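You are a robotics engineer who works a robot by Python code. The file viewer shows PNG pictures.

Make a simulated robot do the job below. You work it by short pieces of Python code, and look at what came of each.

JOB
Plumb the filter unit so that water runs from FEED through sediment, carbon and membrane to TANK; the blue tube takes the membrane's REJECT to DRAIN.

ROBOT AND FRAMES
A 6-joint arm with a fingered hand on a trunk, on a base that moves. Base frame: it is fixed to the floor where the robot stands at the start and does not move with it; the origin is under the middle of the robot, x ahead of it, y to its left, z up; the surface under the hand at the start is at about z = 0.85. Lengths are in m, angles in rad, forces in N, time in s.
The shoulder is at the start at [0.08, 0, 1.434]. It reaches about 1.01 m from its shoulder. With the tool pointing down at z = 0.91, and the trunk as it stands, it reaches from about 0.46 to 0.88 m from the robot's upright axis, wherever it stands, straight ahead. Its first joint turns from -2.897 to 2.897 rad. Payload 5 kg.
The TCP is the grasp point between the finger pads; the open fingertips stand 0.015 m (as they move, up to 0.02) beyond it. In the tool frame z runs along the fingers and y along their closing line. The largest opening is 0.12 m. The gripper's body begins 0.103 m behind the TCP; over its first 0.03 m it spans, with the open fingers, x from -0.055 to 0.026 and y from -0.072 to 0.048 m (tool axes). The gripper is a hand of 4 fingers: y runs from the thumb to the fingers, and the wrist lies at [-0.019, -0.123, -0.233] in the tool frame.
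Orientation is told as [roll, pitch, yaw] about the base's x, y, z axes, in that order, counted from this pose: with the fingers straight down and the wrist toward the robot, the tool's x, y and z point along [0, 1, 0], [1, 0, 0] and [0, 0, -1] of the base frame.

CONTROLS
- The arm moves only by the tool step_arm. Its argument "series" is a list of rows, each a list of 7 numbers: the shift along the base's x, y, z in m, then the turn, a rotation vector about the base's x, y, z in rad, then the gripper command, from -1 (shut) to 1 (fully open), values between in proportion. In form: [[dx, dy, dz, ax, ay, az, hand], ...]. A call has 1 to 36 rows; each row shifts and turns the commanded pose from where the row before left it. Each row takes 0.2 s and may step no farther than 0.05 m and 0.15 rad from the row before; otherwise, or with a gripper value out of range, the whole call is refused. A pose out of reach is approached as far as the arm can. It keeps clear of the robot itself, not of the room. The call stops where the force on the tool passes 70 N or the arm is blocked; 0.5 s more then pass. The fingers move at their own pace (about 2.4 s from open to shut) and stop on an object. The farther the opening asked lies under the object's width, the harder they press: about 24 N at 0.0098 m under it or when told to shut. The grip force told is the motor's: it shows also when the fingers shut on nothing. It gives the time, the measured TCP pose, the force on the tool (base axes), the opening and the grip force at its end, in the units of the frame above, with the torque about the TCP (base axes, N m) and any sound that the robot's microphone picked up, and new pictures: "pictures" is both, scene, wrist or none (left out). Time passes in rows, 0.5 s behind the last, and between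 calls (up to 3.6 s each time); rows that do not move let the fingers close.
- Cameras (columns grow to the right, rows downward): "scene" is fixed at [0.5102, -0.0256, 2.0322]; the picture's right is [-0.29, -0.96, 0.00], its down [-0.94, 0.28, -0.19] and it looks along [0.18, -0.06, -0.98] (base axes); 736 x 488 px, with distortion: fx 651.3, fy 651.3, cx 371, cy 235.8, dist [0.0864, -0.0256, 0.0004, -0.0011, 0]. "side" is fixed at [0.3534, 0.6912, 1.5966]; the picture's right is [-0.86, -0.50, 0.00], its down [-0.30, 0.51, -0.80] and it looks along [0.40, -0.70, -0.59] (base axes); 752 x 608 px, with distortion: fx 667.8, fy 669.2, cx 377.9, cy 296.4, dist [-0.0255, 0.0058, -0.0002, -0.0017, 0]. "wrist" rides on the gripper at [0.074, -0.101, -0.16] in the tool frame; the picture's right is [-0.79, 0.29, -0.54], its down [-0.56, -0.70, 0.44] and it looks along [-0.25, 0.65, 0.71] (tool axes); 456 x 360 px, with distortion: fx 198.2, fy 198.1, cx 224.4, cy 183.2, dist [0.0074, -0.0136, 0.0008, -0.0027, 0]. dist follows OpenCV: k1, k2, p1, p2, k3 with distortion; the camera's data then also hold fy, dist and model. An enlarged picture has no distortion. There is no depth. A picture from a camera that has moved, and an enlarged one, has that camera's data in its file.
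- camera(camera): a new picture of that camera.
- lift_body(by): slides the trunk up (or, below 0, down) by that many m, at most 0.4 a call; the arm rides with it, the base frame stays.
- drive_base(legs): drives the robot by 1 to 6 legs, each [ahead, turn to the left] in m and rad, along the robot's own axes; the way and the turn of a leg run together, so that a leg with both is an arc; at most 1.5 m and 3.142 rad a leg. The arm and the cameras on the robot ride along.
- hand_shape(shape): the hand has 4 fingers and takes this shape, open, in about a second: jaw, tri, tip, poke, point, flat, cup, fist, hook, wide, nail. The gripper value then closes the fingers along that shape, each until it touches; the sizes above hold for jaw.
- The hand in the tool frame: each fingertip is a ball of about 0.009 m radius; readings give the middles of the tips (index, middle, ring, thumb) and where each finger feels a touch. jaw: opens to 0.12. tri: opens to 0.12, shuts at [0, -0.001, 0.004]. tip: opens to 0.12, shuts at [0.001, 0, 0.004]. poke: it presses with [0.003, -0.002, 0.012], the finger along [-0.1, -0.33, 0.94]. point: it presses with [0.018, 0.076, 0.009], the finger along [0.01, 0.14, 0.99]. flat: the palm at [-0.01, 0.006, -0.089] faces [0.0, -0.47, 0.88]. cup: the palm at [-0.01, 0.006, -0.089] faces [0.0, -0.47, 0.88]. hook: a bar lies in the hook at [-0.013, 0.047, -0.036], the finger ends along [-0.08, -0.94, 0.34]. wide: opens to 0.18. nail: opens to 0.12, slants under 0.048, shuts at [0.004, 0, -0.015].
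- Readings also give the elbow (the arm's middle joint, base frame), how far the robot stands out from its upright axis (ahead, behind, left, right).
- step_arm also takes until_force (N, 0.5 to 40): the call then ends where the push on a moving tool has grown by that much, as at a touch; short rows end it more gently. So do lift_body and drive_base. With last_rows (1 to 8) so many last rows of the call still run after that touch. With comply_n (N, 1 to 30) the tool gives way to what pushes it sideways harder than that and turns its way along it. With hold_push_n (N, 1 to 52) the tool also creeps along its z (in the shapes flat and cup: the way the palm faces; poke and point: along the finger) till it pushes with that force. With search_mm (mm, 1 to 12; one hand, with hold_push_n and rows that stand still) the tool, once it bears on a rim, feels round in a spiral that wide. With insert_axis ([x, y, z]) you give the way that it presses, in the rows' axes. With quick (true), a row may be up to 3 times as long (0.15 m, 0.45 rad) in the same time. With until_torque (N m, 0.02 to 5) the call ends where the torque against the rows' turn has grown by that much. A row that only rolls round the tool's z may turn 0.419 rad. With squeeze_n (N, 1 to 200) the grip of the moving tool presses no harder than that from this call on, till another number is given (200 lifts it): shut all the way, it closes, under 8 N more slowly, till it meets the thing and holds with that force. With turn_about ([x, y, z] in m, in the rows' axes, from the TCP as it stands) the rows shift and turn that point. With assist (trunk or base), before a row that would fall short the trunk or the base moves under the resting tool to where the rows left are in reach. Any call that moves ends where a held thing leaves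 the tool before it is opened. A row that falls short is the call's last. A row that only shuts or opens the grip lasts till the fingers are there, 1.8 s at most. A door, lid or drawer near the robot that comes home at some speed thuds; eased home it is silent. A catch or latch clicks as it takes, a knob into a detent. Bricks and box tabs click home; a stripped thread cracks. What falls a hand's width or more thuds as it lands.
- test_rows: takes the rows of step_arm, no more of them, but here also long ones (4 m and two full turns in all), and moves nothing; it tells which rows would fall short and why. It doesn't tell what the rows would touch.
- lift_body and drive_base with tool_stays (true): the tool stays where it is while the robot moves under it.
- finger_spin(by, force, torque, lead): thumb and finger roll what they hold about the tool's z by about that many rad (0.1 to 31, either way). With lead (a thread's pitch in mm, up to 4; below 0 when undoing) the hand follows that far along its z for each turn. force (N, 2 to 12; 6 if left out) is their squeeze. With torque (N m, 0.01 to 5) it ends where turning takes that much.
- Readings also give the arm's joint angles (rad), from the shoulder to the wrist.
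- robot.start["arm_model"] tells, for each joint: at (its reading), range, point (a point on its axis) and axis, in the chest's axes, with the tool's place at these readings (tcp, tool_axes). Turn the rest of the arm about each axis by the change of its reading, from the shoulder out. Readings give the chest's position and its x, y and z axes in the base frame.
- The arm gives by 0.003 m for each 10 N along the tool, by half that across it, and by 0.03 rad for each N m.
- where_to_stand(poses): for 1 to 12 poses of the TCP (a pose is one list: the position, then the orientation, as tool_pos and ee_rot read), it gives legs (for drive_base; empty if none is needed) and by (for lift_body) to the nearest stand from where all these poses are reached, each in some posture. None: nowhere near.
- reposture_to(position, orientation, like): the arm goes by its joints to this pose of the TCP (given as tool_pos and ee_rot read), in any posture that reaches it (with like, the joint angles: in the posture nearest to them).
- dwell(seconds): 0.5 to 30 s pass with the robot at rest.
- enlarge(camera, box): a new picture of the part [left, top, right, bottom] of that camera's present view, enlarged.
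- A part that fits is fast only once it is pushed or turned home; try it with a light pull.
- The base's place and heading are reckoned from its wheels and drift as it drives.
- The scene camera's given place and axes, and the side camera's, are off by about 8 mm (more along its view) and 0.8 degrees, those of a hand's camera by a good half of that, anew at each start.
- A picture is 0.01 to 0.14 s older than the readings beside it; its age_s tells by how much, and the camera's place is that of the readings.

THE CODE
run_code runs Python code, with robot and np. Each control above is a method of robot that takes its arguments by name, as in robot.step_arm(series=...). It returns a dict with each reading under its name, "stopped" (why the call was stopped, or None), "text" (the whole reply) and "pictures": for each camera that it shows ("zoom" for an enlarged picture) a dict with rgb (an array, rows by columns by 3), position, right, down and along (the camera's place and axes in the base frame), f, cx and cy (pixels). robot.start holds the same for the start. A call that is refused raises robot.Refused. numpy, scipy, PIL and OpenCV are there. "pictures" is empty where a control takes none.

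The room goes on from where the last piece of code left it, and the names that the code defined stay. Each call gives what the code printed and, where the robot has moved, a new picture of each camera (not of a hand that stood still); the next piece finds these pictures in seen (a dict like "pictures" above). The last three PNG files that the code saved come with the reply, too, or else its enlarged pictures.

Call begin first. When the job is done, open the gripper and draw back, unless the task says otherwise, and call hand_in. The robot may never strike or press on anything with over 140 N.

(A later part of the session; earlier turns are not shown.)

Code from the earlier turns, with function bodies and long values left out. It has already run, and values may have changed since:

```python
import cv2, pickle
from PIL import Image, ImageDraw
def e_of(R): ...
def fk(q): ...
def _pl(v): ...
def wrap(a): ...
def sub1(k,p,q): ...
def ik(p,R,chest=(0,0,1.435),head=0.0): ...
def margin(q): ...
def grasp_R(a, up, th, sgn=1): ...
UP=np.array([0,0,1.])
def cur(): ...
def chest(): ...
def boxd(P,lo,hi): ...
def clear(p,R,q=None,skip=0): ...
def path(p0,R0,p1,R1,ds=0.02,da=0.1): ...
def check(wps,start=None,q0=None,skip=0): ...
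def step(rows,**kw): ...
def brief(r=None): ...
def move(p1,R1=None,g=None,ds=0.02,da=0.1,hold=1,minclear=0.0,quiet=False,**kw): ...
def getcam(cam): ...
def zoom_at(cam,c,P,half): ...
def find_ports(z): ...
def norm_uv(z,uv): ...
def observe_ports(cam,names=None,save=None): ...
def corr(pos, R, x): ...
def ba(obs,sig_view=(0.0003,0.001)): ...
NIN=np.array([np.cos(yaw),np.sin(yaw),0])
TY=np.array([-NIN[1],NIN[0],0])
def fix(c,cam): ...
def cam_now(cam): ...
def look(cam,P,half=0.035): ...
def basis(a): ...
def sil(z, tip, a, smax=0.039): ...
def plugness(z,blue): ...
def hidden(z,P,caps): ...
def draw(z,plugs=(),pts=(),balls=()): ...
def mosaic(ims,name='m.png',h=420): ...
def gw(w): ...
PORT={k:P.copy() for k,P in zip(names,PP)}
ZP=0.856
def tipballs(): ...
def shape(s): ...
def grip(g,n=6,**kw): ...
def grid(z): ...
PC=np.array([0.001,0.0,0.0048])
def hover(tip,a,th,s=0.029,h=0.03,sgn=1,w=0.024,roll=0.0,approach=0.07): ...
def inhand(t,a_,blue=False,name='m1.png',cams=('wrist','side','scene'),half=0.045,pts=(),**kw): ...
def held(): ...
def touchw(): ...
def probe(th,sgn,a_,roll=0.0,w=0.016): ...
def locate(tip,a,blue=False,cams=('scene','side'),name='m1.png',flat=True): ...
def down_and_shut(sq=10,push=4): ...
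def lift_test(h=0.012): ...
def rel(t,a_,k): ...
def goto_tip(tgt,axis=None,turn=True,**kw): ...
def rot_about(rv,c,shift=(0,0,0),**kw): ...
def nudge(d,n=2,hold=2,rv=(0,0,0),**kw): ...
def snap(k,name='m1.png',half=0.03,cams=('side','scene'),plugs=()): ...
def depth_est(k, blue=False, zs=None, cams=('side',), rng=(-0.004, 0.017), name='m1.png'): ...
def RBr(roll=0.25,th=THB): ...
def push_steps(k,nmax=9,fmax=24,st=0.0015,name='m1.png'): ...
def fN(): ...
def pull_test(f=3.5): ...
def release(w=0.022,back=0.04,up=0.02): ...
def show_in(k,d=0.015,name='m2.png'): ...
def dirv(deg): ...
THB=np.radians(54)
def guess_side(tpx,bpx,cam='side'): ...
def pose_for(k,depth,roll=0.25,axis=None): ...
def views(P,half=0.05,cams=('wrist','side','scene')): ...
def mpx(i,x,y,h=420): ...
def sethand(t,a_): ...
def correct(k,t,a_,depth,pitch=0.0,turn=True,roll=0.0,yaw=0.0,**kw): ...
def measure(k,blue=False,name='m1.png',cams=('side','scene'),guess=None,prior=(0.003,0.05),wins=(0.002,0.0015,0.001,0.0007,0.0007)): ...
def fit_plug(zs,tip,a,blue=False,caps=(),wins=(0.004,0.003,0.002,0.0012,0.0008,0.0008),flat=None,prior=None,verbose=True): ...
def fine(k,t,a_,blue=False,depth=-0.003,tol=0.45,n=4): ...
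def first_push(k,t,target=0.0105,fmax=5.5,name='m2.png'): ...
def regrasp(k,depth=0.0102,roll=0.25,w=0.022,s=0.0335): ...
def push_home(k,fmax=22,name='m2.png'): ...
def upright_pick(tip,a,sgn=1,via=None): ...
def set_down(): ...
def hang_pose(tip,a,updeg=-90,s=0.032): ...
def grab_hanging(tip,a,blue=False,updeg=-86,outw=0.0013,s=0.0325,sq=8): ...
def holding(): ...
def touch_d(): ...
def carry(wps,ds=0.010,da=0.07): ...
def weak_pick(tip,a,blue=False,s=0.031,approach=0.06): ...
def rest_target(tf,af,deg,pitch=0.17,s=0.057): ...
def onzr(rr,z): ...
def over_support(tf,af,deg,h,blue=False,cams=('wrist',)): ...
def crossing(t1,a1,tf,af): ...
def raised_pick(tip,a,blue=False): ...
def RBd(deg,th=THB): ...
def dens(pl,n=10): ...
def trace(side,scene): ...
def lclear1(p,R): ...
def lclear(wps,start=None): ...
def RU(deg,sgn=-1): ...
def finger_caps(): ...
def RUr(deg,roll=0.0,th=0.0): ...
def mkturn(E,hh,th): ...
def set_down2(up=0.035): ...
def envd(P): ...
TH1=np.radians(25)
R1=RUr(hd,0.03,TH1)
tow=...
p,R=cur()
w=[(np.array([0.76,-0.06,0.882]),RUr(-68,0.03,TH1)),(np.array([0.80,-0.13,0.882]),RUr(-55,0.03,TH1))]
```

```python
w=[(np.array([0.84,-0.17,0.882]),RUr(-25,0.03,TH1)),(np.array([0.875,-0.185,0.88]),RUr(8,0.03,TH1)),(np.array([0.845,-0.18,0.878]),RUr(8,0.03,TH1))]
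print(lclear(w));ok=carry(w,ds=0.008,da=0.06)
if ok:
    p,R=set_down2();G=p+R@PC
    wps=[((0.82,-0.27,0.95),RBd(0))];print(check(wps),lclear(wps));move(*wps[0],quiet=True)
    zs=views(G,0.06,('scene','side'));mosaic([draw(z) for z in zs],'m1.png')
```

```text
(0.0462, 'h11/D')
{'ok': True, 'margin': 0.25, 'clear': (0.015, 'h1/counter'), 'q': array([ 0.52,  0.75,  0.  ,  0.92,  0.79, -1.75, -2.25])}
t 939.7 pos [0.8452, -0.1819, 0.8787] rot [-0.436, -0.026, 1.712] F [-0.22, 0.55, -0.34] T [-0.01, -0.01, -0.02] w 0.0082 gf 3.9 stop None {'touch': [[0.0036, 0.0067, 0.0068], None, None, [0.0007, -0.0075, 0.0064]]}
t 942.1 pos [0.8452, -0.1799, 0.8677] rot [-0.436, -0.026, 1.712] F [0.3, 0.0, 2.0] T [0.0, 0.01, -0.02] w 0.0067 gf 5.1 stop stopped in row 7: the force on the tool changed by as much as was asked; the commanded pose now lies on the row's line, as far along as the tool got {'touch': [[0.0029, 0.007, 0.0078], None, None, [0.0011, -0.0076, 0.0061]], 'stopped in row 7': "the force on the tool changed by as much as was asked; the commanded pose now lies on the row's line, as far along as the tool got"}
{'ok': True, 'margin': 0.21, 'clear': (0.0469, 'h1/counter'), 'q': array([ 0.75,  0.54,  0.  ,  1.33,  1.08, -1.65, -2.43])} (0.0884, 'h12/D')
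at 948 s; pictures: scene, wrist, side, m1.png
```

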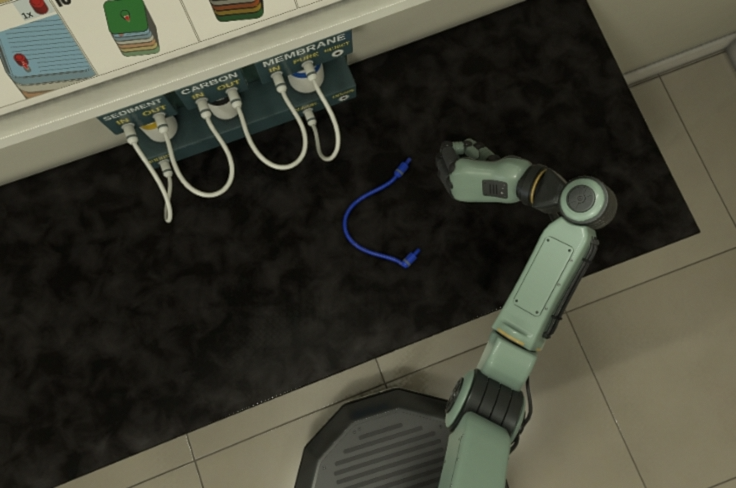

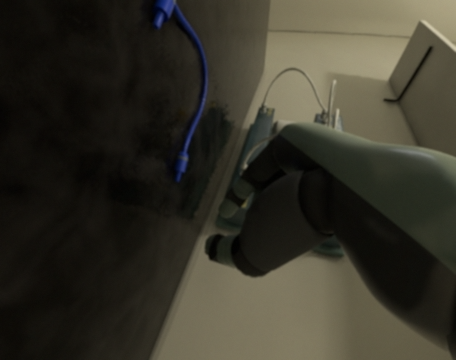

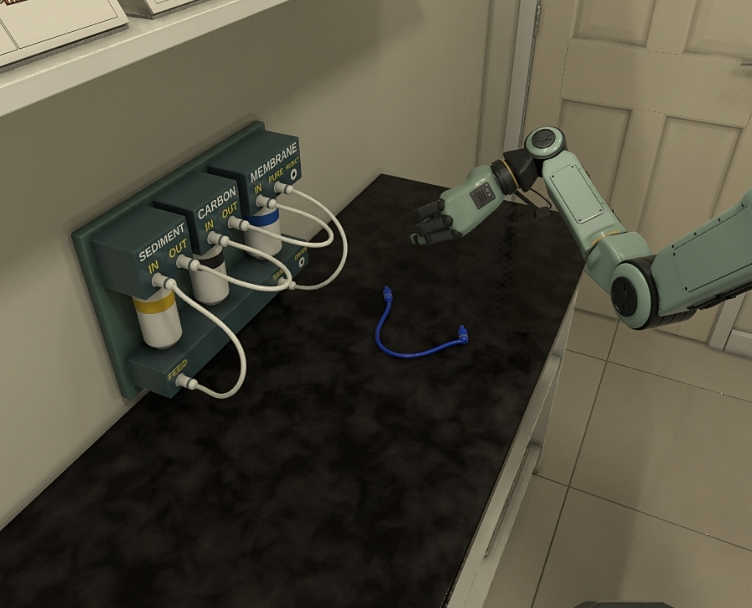

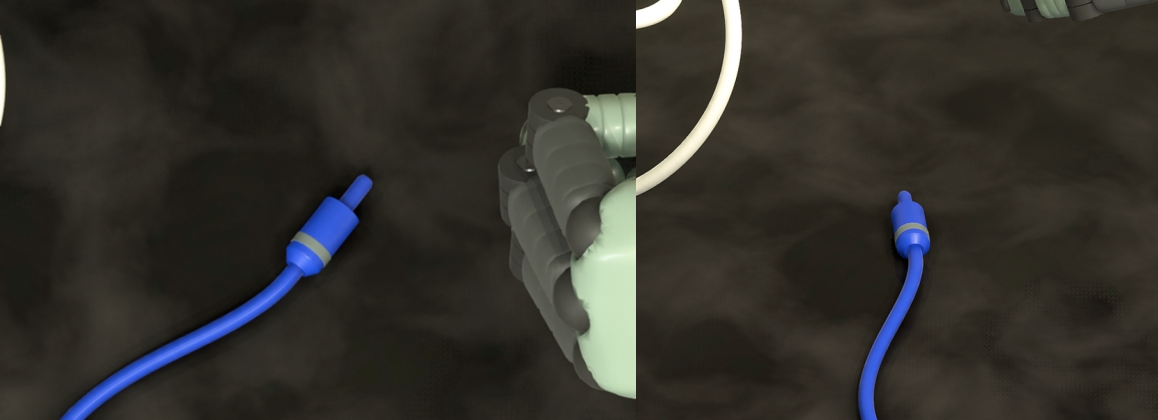

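```python
t0=onzr(mpx(0,368,178),ZP);b0=onzr(mpx(0,297,270),ZP);a0=(t0-b0)/np.linalg.norm(t0-b0)
tU1,aU1=locate(t0,a0,blue=True);hd=np.degrees(np.arctan2(aU1[1],aU1[0]))
Rg=RUr(hd,0.03,THB);pg=tU1-aU1*0.031-Rg@PC
w=[(pg+UP*0.05,Rg),(pg+UP*0.006,Rg)];print(check(w,skip=2),lclear(w))
for roll in (0.1,0.2,0.3):
    Rt=RBr(roll);pt=PORT['DRAIN']-NIN*0.022-Rt@PC+UP*0.004
    w2=w+[(np.array([0.89,-0.135,0.878]),RBr(0.03)),(pt-NIN*0.04,Rt),(pt,Rt)]
    print(roll,check(w2,skip=2),lclear(w2),lclear1(pt,Rt))
```

```text
fit n [73, 56] med mm 0.15 inl 1.0
plug [ 0.8562 -0.1998  0.856 ] [ 0.5864 -0.8101  0.    ] dir -54.1
{'ok': True, 'margin': 0.44, 'clear': (0.0144, 'h3/counter'), 'q': array([ 0.26,  0.11,  0.  ,  1.71,  0.09, -0.72, -1.23])} (0.0426, 'h11/D')
0.1 {'ok': True, 'margin': 0.44, 'clear': (0.0144, 'h3/counter'), 'q': array([ 0.43,  0.71,  0.  ,  0.96,  1.07, -1.4 , -2.39])} (0.0145, 'h12/D') (0.0233, 'h2/D')
0.2 {'ok': True, 'margin': 0.44, 'clear': (0.0144, 'h3/counter'), 'q': array([ 0.45,  0.74,  0.  ,  0.86,  1.16, -1.4 , -2.41])} (0.0208, 'h4/D') (0.0271, 'h2/D')
0.3 {'ok': True, 'margin': 0.44, 'clear': (0.0144, 'h3/counter'), 'q': array([ 0.47,  0.78,  0.  ,  0.75,  1.26, -1.41, -2.44])} (0.0239, 'h4/D') (0.0312, 'h2/D')
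at 948 s; pictures: m1.png
```

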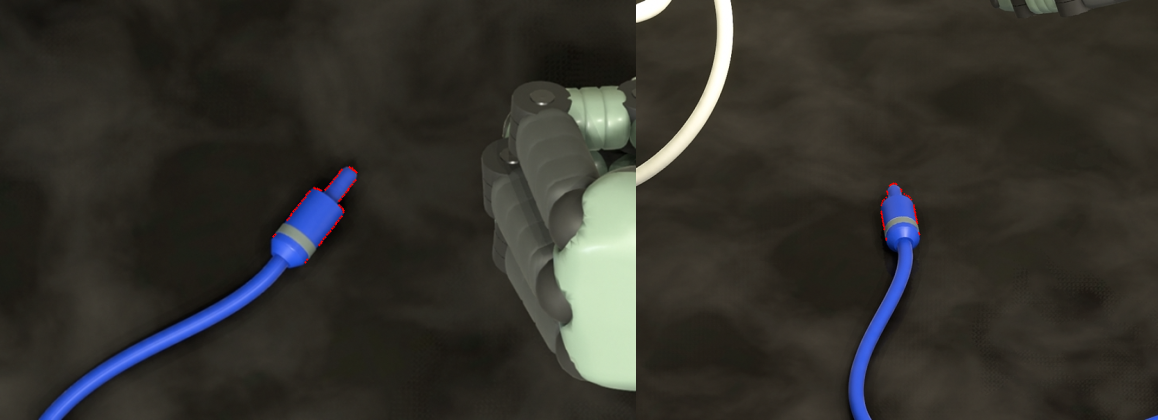

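```python
t,a_=weak_pick(tU1,aU1,blue=True,approach=0.05);print(holding() and touch_d())
k='DRAIN'
if holding():
    p,R=cur();Pl,Rl=pose_for(k,-0.055,roll=0.03);Pl=np.array([0.885,-0.14,p[2]+0.004])
    print(Pl,lclear([(Pl,Rl)]))
    ok=carry([(Pl,Rl)],ds=0.008,da=0.06);print(ok,holding() and touch_d())
    if ok: t,a_=inhand(*held(),blue=True,cams=('side','scene'),prior=(0.003,0.15))
```

```text
down: pinch [ 0.8373 -0.1769  0.8592] [None, None, None, [0.8222, -0.1975, 0.8495]] True
t 956.1 pos [0.836, -0.1732, 0.8626] rot [-0.946, -0.032, 0.629] F [1.48, 1.04, 4.4] T [0.0, -0.07, -0.01] w 0.0064 gf 10.2 stop None {'touch': [[0.0019, 0.0101, 0.0093], None, None, [0.0012, -0.0079, 0.0048]]}
pinch [ 0.838  -0.1758  0.859 ] [[0.8481, -0.1723, 0.8559], None, None, [0.8316, -0.1804, 0.8586]]
t 958.3 pos [0.8368, -0.1738, 0.8731] rot [-0.946, -0.032, 0.629] F [0.15, -0.1, -0.08] T [-0.01, 0.0, 0.01] w 0.0065 gf 4.1 stop None {'touch': [[0.0015, 0.0068, 0.0061], None, None, [0.0025, -0.0073, 0.0047]]}
pinch [ 0.8388 -0.1764  0.8695] [[0.8448, -0.173, 0.8685], None, None, [0.8324, -0.1799, 0.8681]]
holding True
fit n [0, 48] med mm 0.13 inl 1.0
tip [ 0.856  -0.2005  0.8662] axis [ 0.5813 -0.8136 -0.0099] | tool: s mm 29.6 off mm [ 2.5 -0.2  1.7] tilt 125.2 side -0.5
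4.8
[ 0.885  -0.14    0.8771] (0.053, 'h12/D')
{'ok': True, 'margin': 0.47, 'clear': (0.0114, 'h1/counter'), 'q': array([ 0.52,  0.51,  0.  ,  1.16,  1.09, -1.43, -2.53])}
t 962.5 pos [0.8843, -0.1391, 0.8777] rot [-0.954, -0.024, 1.659] F [-0.01, 0.04, -0.74] T [-0.03, 0.05, -0.01] w 0.0069 gf 4.4 stop None {'touch': [[0.0027, 0.0056, 0.0064], None, None, [0.002, -0.0087, 0.005]]}
True 5.3
fit n [45, 46] med mm 0.04 inl 1.0
tip [ 0.9188 -0.1379  0.869 ] axis [0.9995 0.0284 0.0146] | tool: s mm 31.1 off mm [ 4.5 -0.2  3.3] tilt 126.3 side -3.4
at 962 s; pictures: scene, wrist, side, m3.png, m1.png
```

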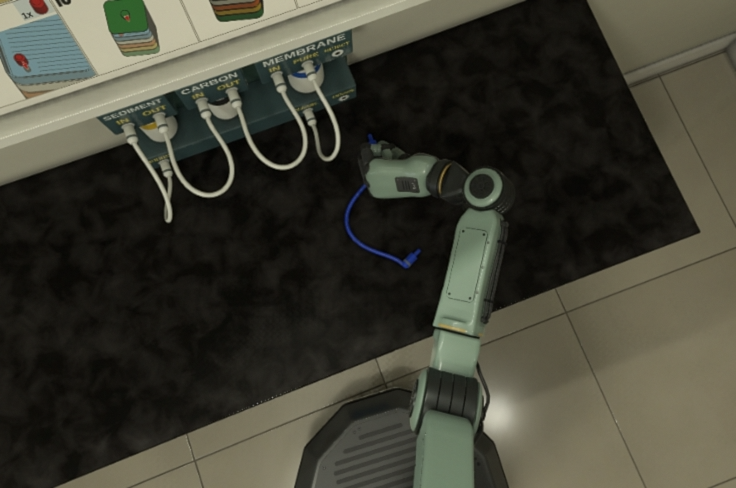

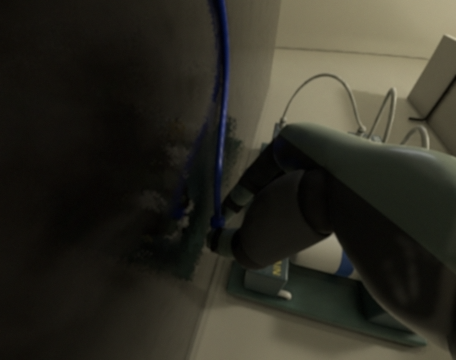

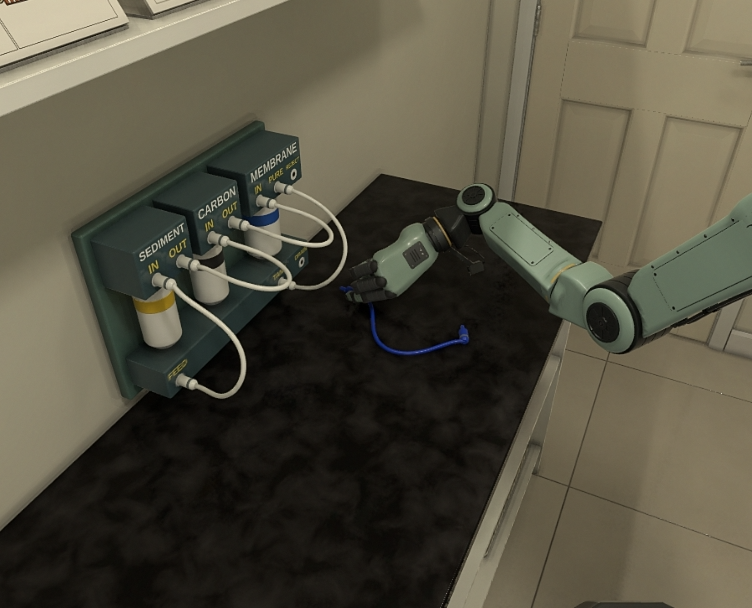

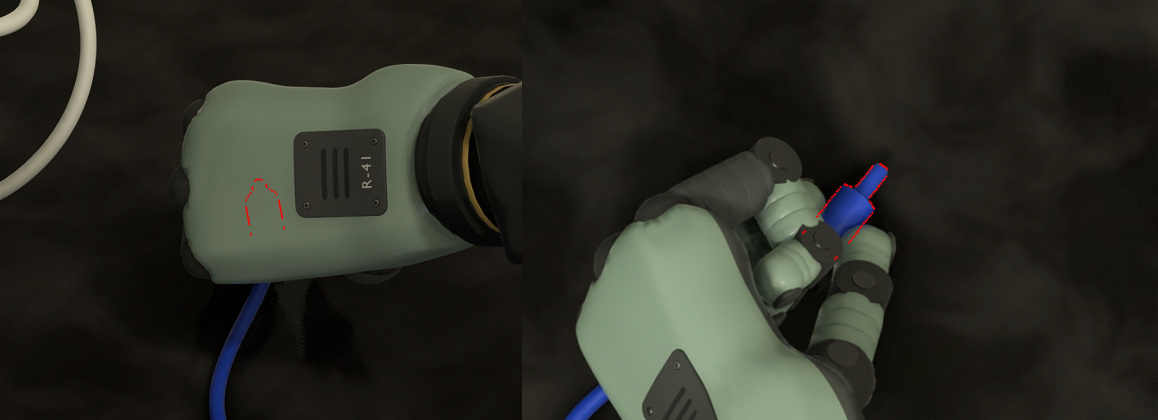

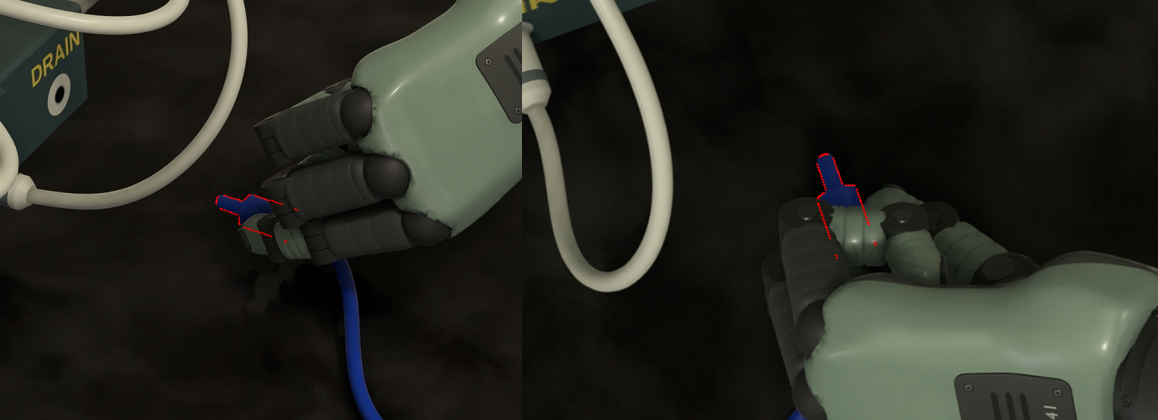

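```python
OCC=[]
P2,R2=pose_for(k,-0.02,roll=0.14)
w=[(P2-NIN*0.02-TY*0.012,R2),(P2,R2)];print(lclear(w))
ok=carry(w,ds=0.007);print(ok,holding() and touch_d())
if ok: t,a_=measure(k,blue=True,prior=(0.004,0.1),wins=(0.003,0.002,0.0015,0.001,0.0007))
```

```text
(0.0219, 'h12/D')
{'ok': True, 'margin': 0.5, 'clear': (0.0287, 'h1/counter'), 'q': array([ 0.48,  0.65,  0.  ,  1.04,  1.16, -1.46, -2.45])}
t 966.2 pos [0.9276, -0.1142, 0.9324] rot [-0.951, -0.134, 1.716] F [0.15, -0.32, -0.07] T [0.02, 0.01, -0.03] w 0.0048 gf 4.5 stop None {'touch': [[0.0023, 0.0056, 0.006], None, None, [0.0012, -0.008, 0.0055]]}
True 4.8
fit n [53, 30] med mm 0.09 inl 1.0
{'depth': -17.8, 'left': 1.4, 'up': 2.2, 'yaw': 4.7, 'pitch': 2.9} gf 4.5 w 0.0048
at 966 s; pictures: scene, wrist, side, m1.png
```

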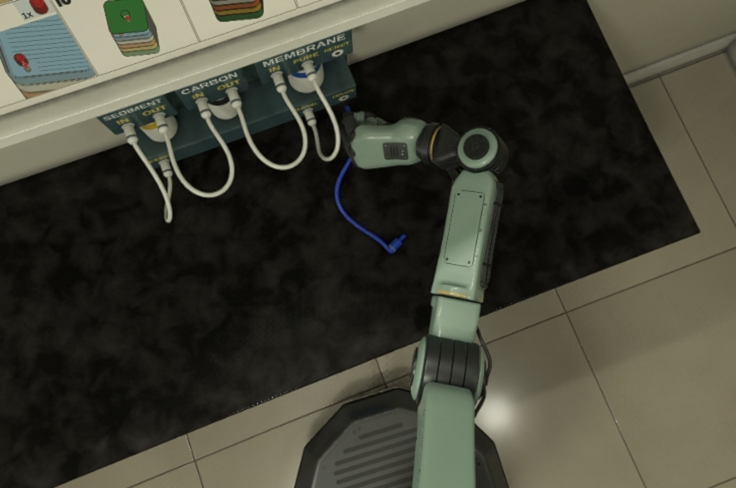

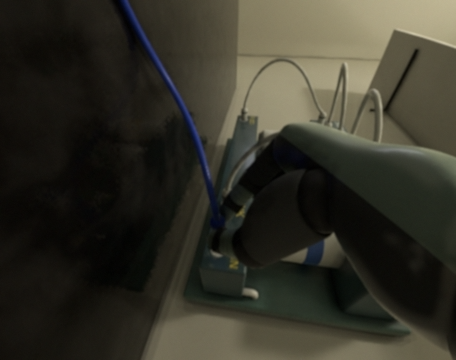

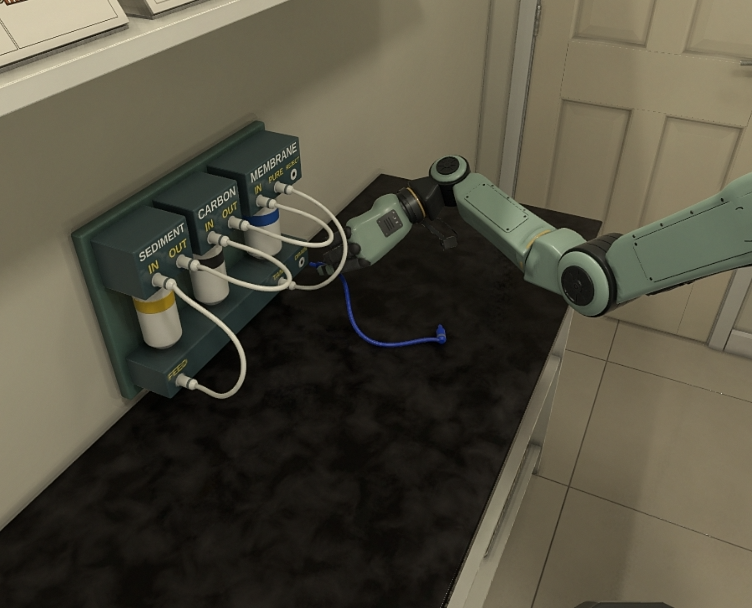

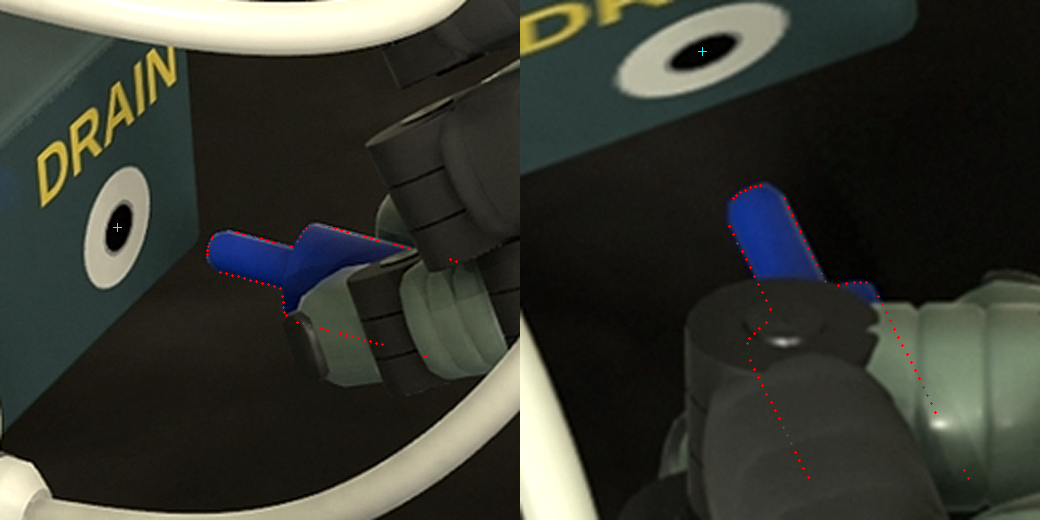

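```python
g_=correct(k,t,a_,-0.004,pitch=0.02)
t,a_=measure(k,blue=True,guess=g_,prior=(0.002,0.05))
ok,t,a_=fine(k,t,a_,blue=True);print(ok,lclear1(*cur()))
```

```text
asked [13.9  1.5 -1.1] got [12.6  1.9 -1.4] F [0.42, -0.1, 0.02] gf 4.7  
fit n [45, 19] med mm 0.1 inl 0.98
{'depth': -4.9, 'left': -1.5, 'up': 0.3, 'yaw': -1.8, 'pitch': 0.8} gf 4.7 w 0.0049
asked [ 1.9  1.5 -0.3] got [ 3.1  1.6 -0.8] F [0.09, 0.51, 0.19] gf 4.7  
fit n [40, 19] med mm 0.09 inl 0.98
{'depth': -4.0, 'left': -0.3, 'up': -1.1, 'yaw': -2.7, 'pitch': 1.1} gf 4.7 w 0.0064
asked [1.  0.3 1.1] got [ 0.1 -0.1  1.3] F [0.15, -0.06, -0.38] gf 4.3  
fit n [41, 19] med mm 0.1 inl 0.98
{'depth': -2.5, 'left': 0.1, 'up': -0.3, 'yaw': -3.2, 'pitch': 1.1} gf 4.3 w 0.0067
True (0.0192, 'h11/D')
at 970 s; pictures: scene, wrist, side, m1.png
```

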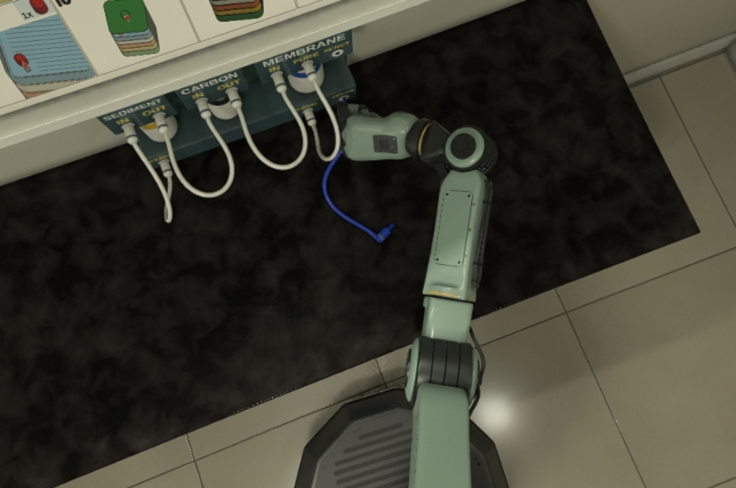

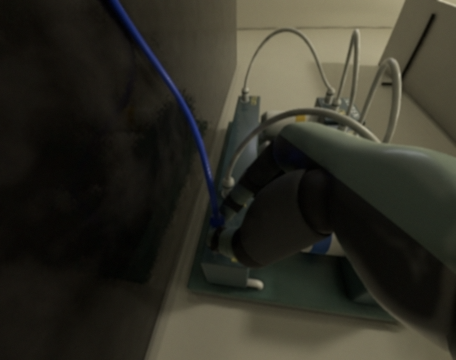

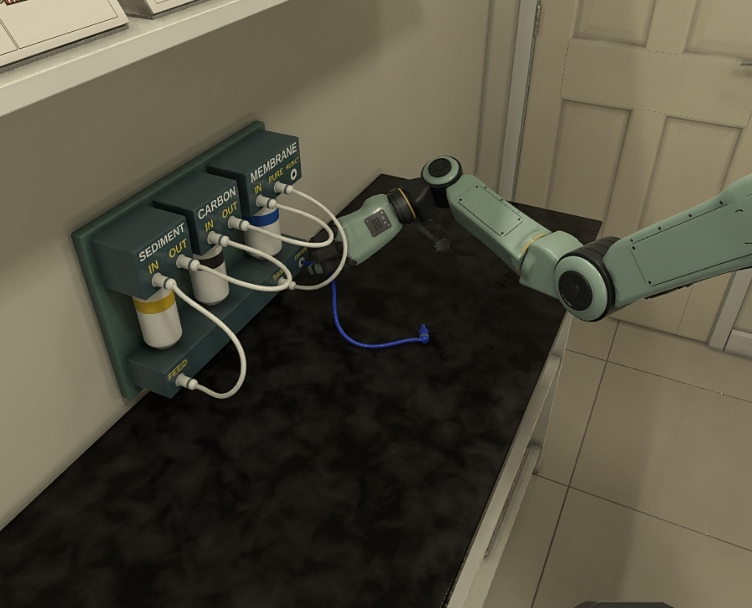

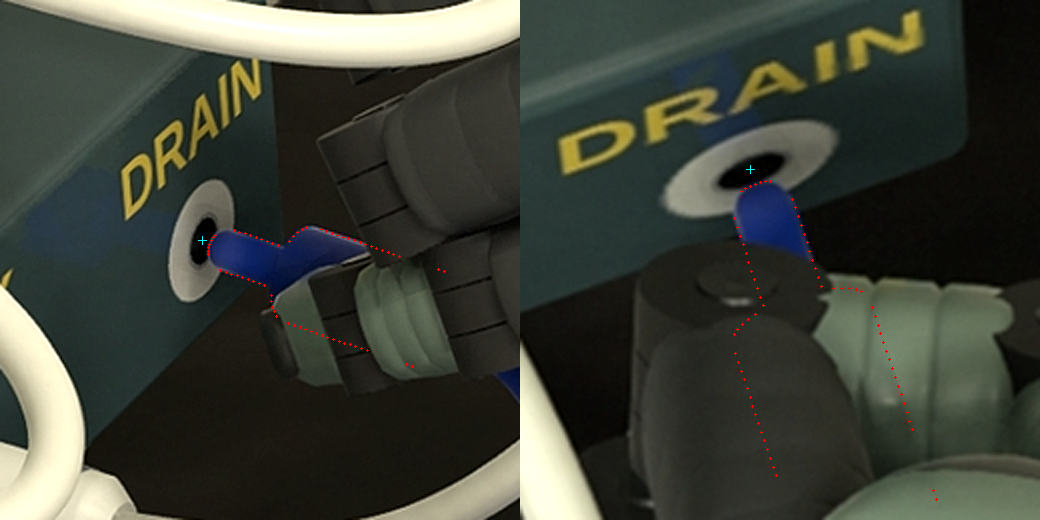

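```python
est=first_push(k,t,fmax=5.0);print(est,holding())
```

```text
asked [2. 0. 0.] got [ 1.  -0.1  0.6] F [0.11, -0.2, 0.23] gf 4.8  
    est depth -0.5 [[0.0022, 0.0071, 0.0062], None, None, [0.0022, -0.0072, 0.0052]] 
asked [2. 0. 0.] got [ 2.   1.2 -1.3] F [0.26, 0.25, -0.3] gf 4.3  
    est depth 1.5 [[0.0024, 0.0074, 0.0059], None, None, [0.0017, -0.0071, 0.0051]] 
asked [2. 0. 0.] got [ 2.  -0.1  0.3] F [-0.75, -0.47, -0.4] gf 3.8  
    est depth 3.0 [[0.0027, 0.0077, 0.0066], None, None, [0.0016, -0.0075, 0.0052]] 
asked [2. 0. 0.] got [2.1 0.1 1.2] F [-2.07, -0.16, -0.03] gf 7.0  
    est depth 4.3 [[0.0032, 0.0073, 0.0057], None, None, [0.002, -0.0082, 0.0052]] 
asked [2. 0. 0.] got [ 1.6  0.4 -0.4] F [-3.28, -0.58, -0.13] gf 10.0  
    est depth 5.6 [[0.003, 0.0079, 0.0057], None, None, [0.0023, -0.0085, 0.005]] 
asked [2. 0. 0.] got [ 0.6 -0.7  0.7] F [-5.7, -0.73, -0.08] gf 10.2  
    est depth 6.3 [[0.0029, 0.0067, 0.0048], None, None, [0.0023, -0.0081, 0.0057]] 
0.0062719007693877536 True
at 976 s; pictures: scene, wrist, side, m2.png
```

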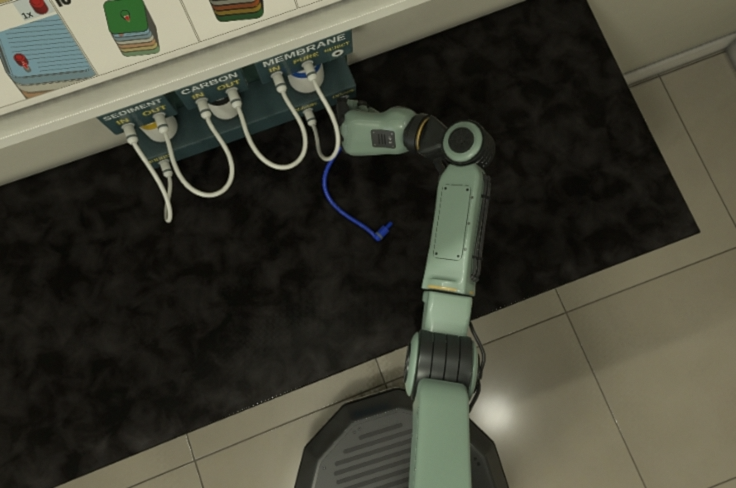

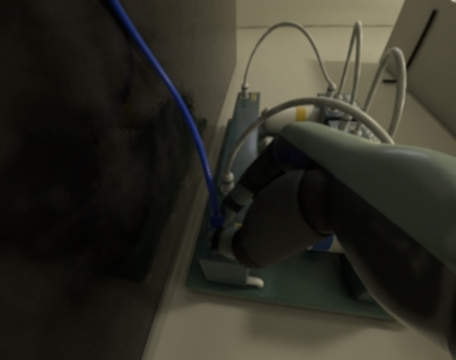

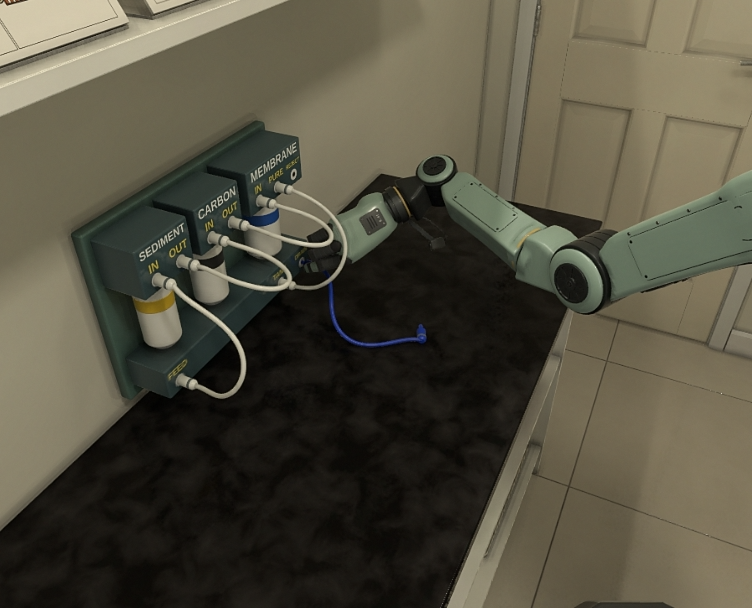

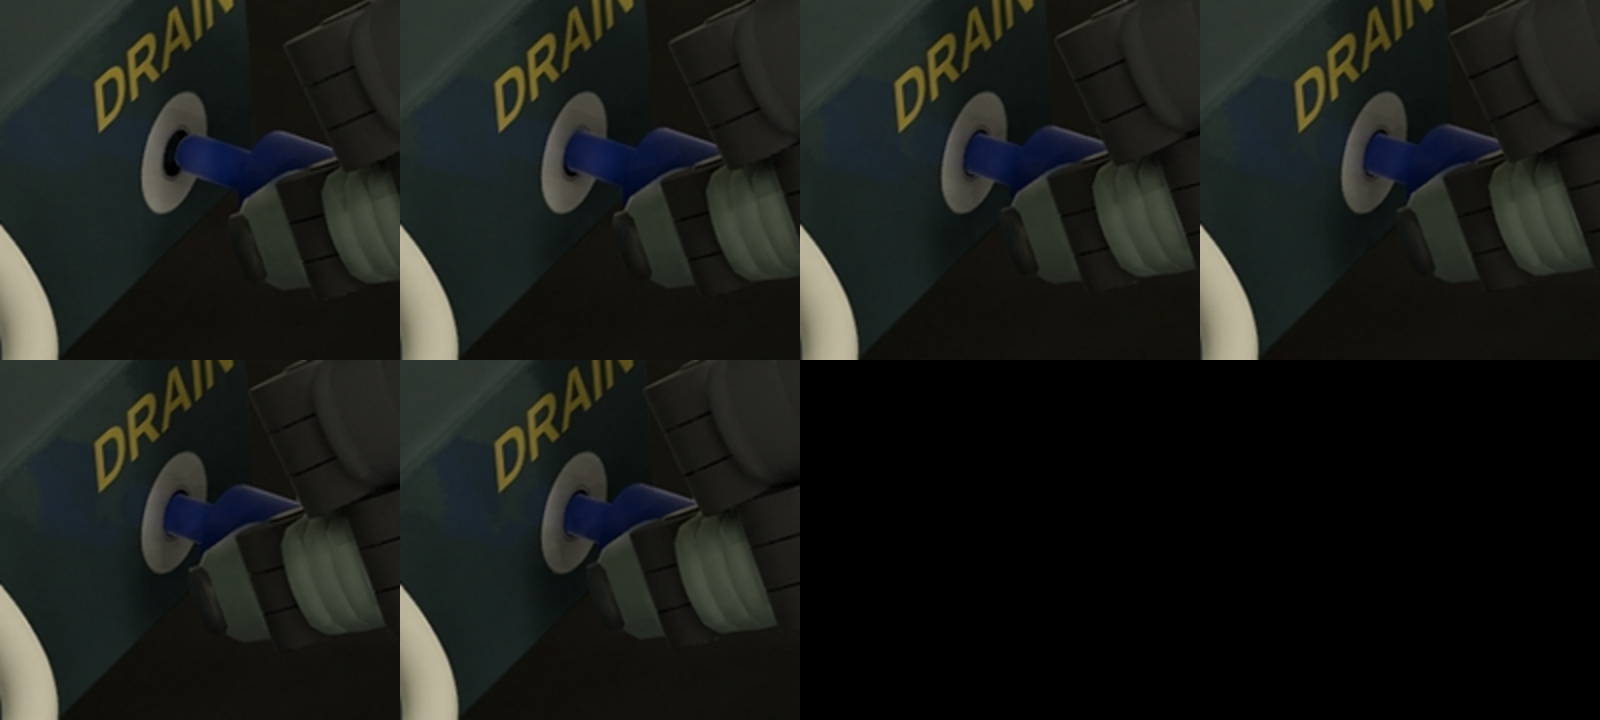

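```python
trav=0.012;d0=(t-PORT[k])@NIN;ims=[]
for i in range(3):
    r=nudge(NIN*0.0015);trav+=0.0015;F=-fN();est=d0+trav-max(F,0)/1800;print(round(est*1e3,1),r.get('touch'))
    z=look('side',PORT[k]-NIN*0.012,0.02);ims.append(cv2.resize(z['rgb'][220:400,260:460],(400,360)))
    if F>8 or est>0.0095: break
Image.fromarray(np.clip(np.hstack(ims)*1.6,0,255).astype(np.uint8)).save('m2.png')
```

```text
asked [ 1.5 -0.   0. ] got [ 0.8  0.1 -0.7] F [-4.07, -0.85, 0.07] gf 10.0  
8.7 [[0.0033, 0.0066, 0.005], None, None, [0.0021, -0.0082, 0.0042]]
asked [ 1.5 -0.   0. ] got [ 1.3 -0.7 -0.2] F [-5.52, -1.37, -0.2] gf 9.7  
9.3 [[0.0028, 0.0062, 0.005], None, None, [0.0015, -0.009, 0.0043]]
asked [ 1.5 -0.   0. ] got [0.4 0.3 0. ] F [-7.47, -2.41, -0.18] gf 9.7  
9.7 [[0.0023, 0.0062, 0.0052], None, None, [0.002, -0.0078, 0.0052]]
at 979 s; pictures: scene, wrist, side, m2.png
```

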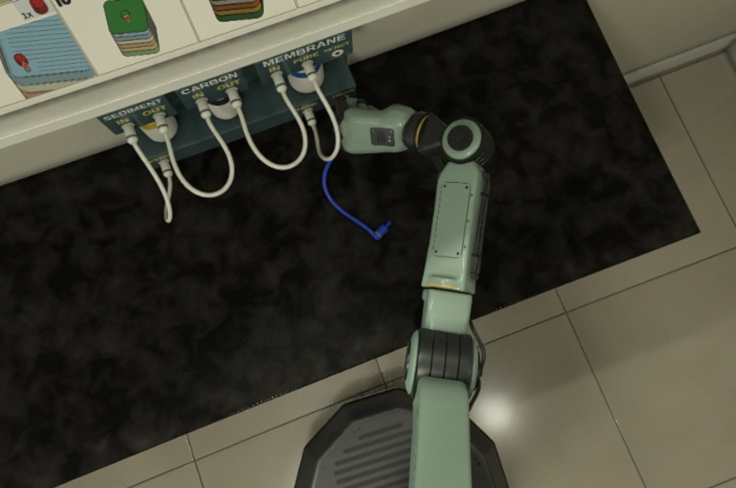

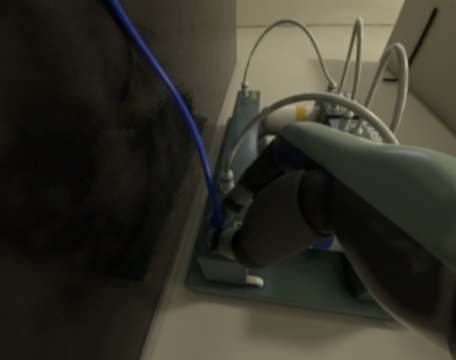

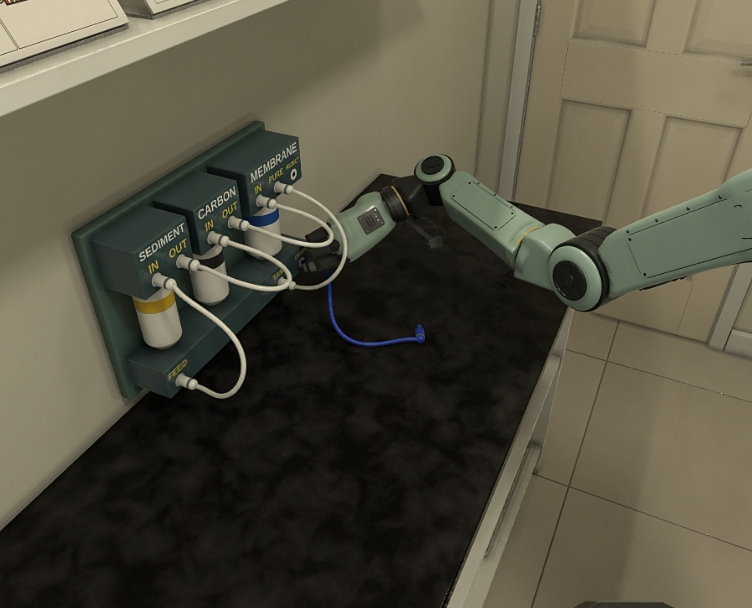

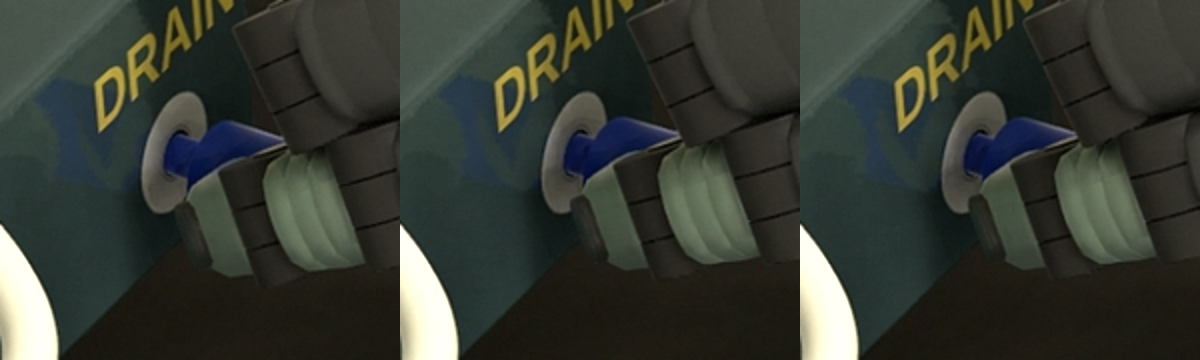

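```python
r=regrasp(k,depth=0.0098,roll=0.2);print(holding() and touch_d())
```

```text
asked [-4.  0. -0.] got [-0.8  0.2 -0.3] F [-1.3, -1.9, -0.6] gf 6.7  
err mm [0.2 1.3 0.3] deg [-0.13  0.22  0.29] | t 982.9 pos [0.9536, -0.1082, 0.9274] rot [-0.886, -0.198, 1.656] F [-0.16, 0.0, -0.25] T [-0.01, -0.01, -0.03] w 0.0182 gf 0.1 stop None {}
t 985.1 pos [0.954, -0.1083, 0.9272] rot [-0.888, -0.197, 1.655] F [0.54, -0.13, 0.04] T [-0.03, -0.03, -0.01] w 0.0073 gf 24.2 stop None {'touch': [[0.0012, 0.0065, 0.0043], None, None, [-0.0012, -0.0087, 0.0033]]}
2.2
at 985 s; pictures: scene, wrist, side, m1.png
```

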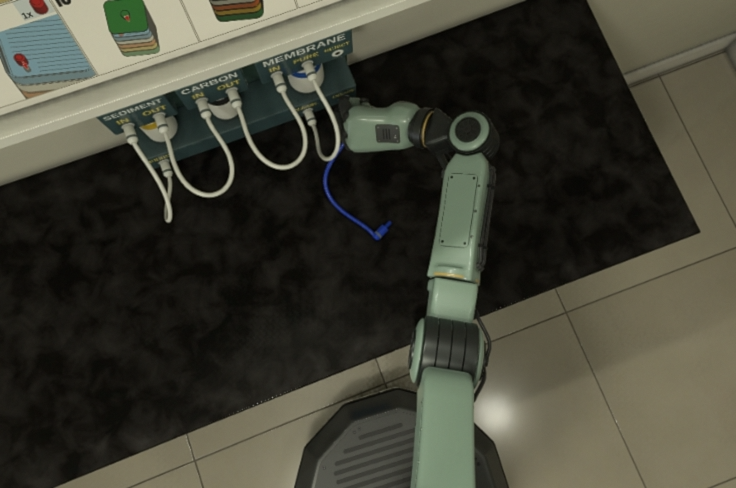

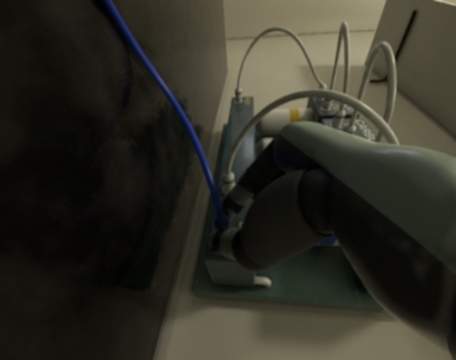

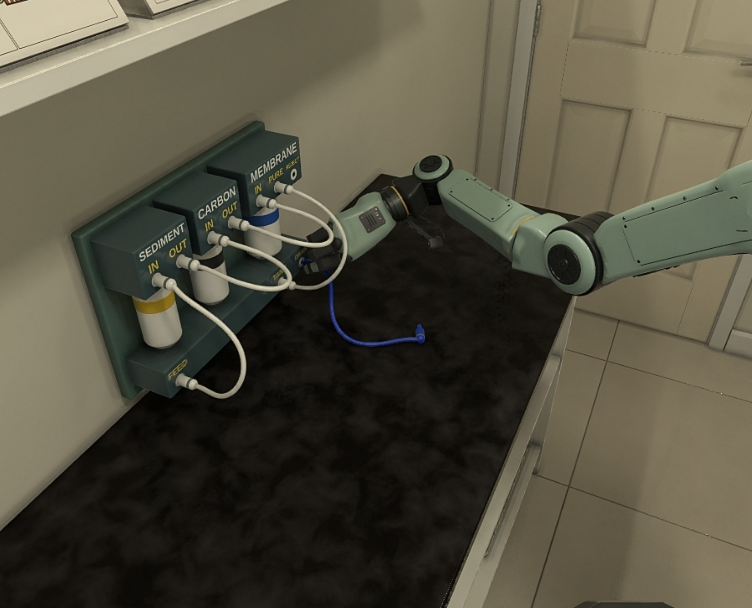

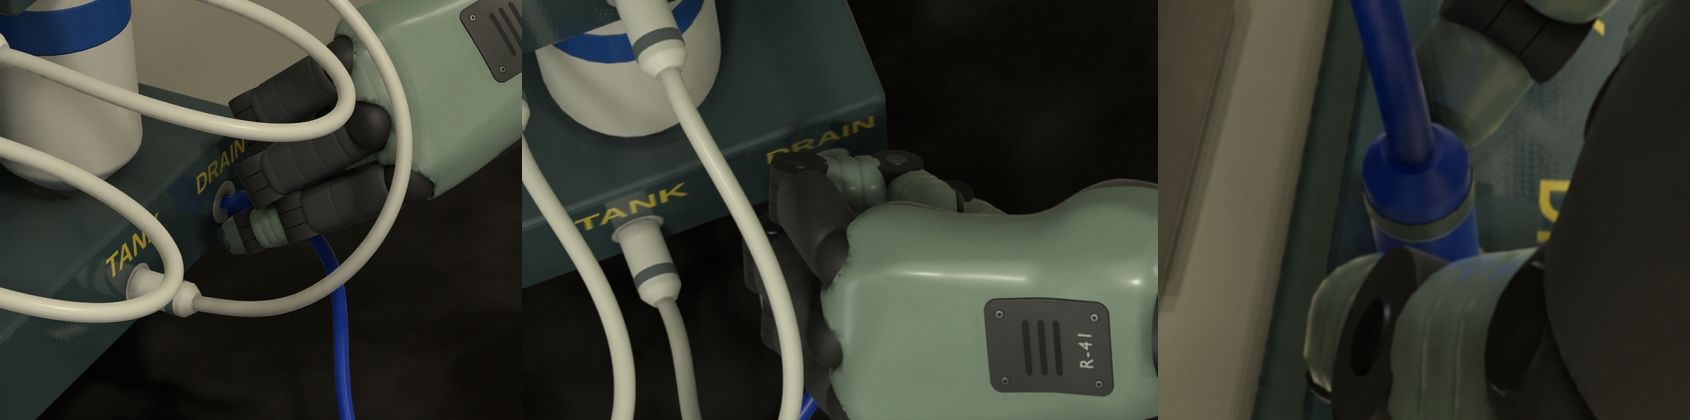

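```python
h=push_home(k);print(h)
if h=='snap': pull_test()
```

```text
asked [4. 0. 0.] got [ 2.5 -0.   0.8] F [-5.13, -0.45, 0.47] gf 24.0  
    [[0.0012, 0.0054, 0.0037], None, None, [-0.0006, -0.0087, 0.0024]] 0.0074 
asked [4. 0. 0.] got [ 0.6 -1.2 -0.8] F [-10.57, -1.05, -0.12] gf 23.8  
    [[0.0018, 0.0062, 0.004], None, None, [0.0002, -0.0095, 0.004]] 0.0075 
asked [ 1.5 -0.   0. ] got [ 0.4 -0.  -0.2] F [-11.45, -0.82, -0.03] gf 24.0  
    [[0.0007, 0.0062, 0.0048], None, None, [0.0002, -0.0089, 0.0031]] 0.0075 
asked [ 1.5 -0.   0. ] got [ 3.4 -0.4 -0.2] F [-10.2, -0.49, 0.22] gf 23.5  
    [[0.0015, 0.0055, 0.0033], None, None, [-0.001, -0.009, 0.0028]] 0.0075 
asked [ 1.5 -0.   0. ] got [0.6 0.2 1.9] F [-9.56, -0.97, -0.23] gf 24.1  
    [[0.0012, 0.0062, 0.004], None, None, [-0.0001, -0.0088, 0.003]] 0.0075 snap
snap
asked [-4. -0. -0.] got [-0.5 -0.1  0.1] F [-1.71, -0.29, -0.03] gf 23.9  
asked [-3.2  0.  -0. ] got [ 1.1  0.1 -2.2] F [3.29, 0.51, -0.01] gf 24.4  
asked [-0.8  0.  -0. ] got [-0.3  0.   0.1] F [5.88, 0.33, 0.29] gf 23.6  
pull 5.9 None
asked [ 3.3 -0.   0. ] got [ 0.5 -0.  -0.1] F [0.33, 0.1, 0.16] gf 24.0
at 995 s; pictures: scene, wrist, side, m2.png
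```

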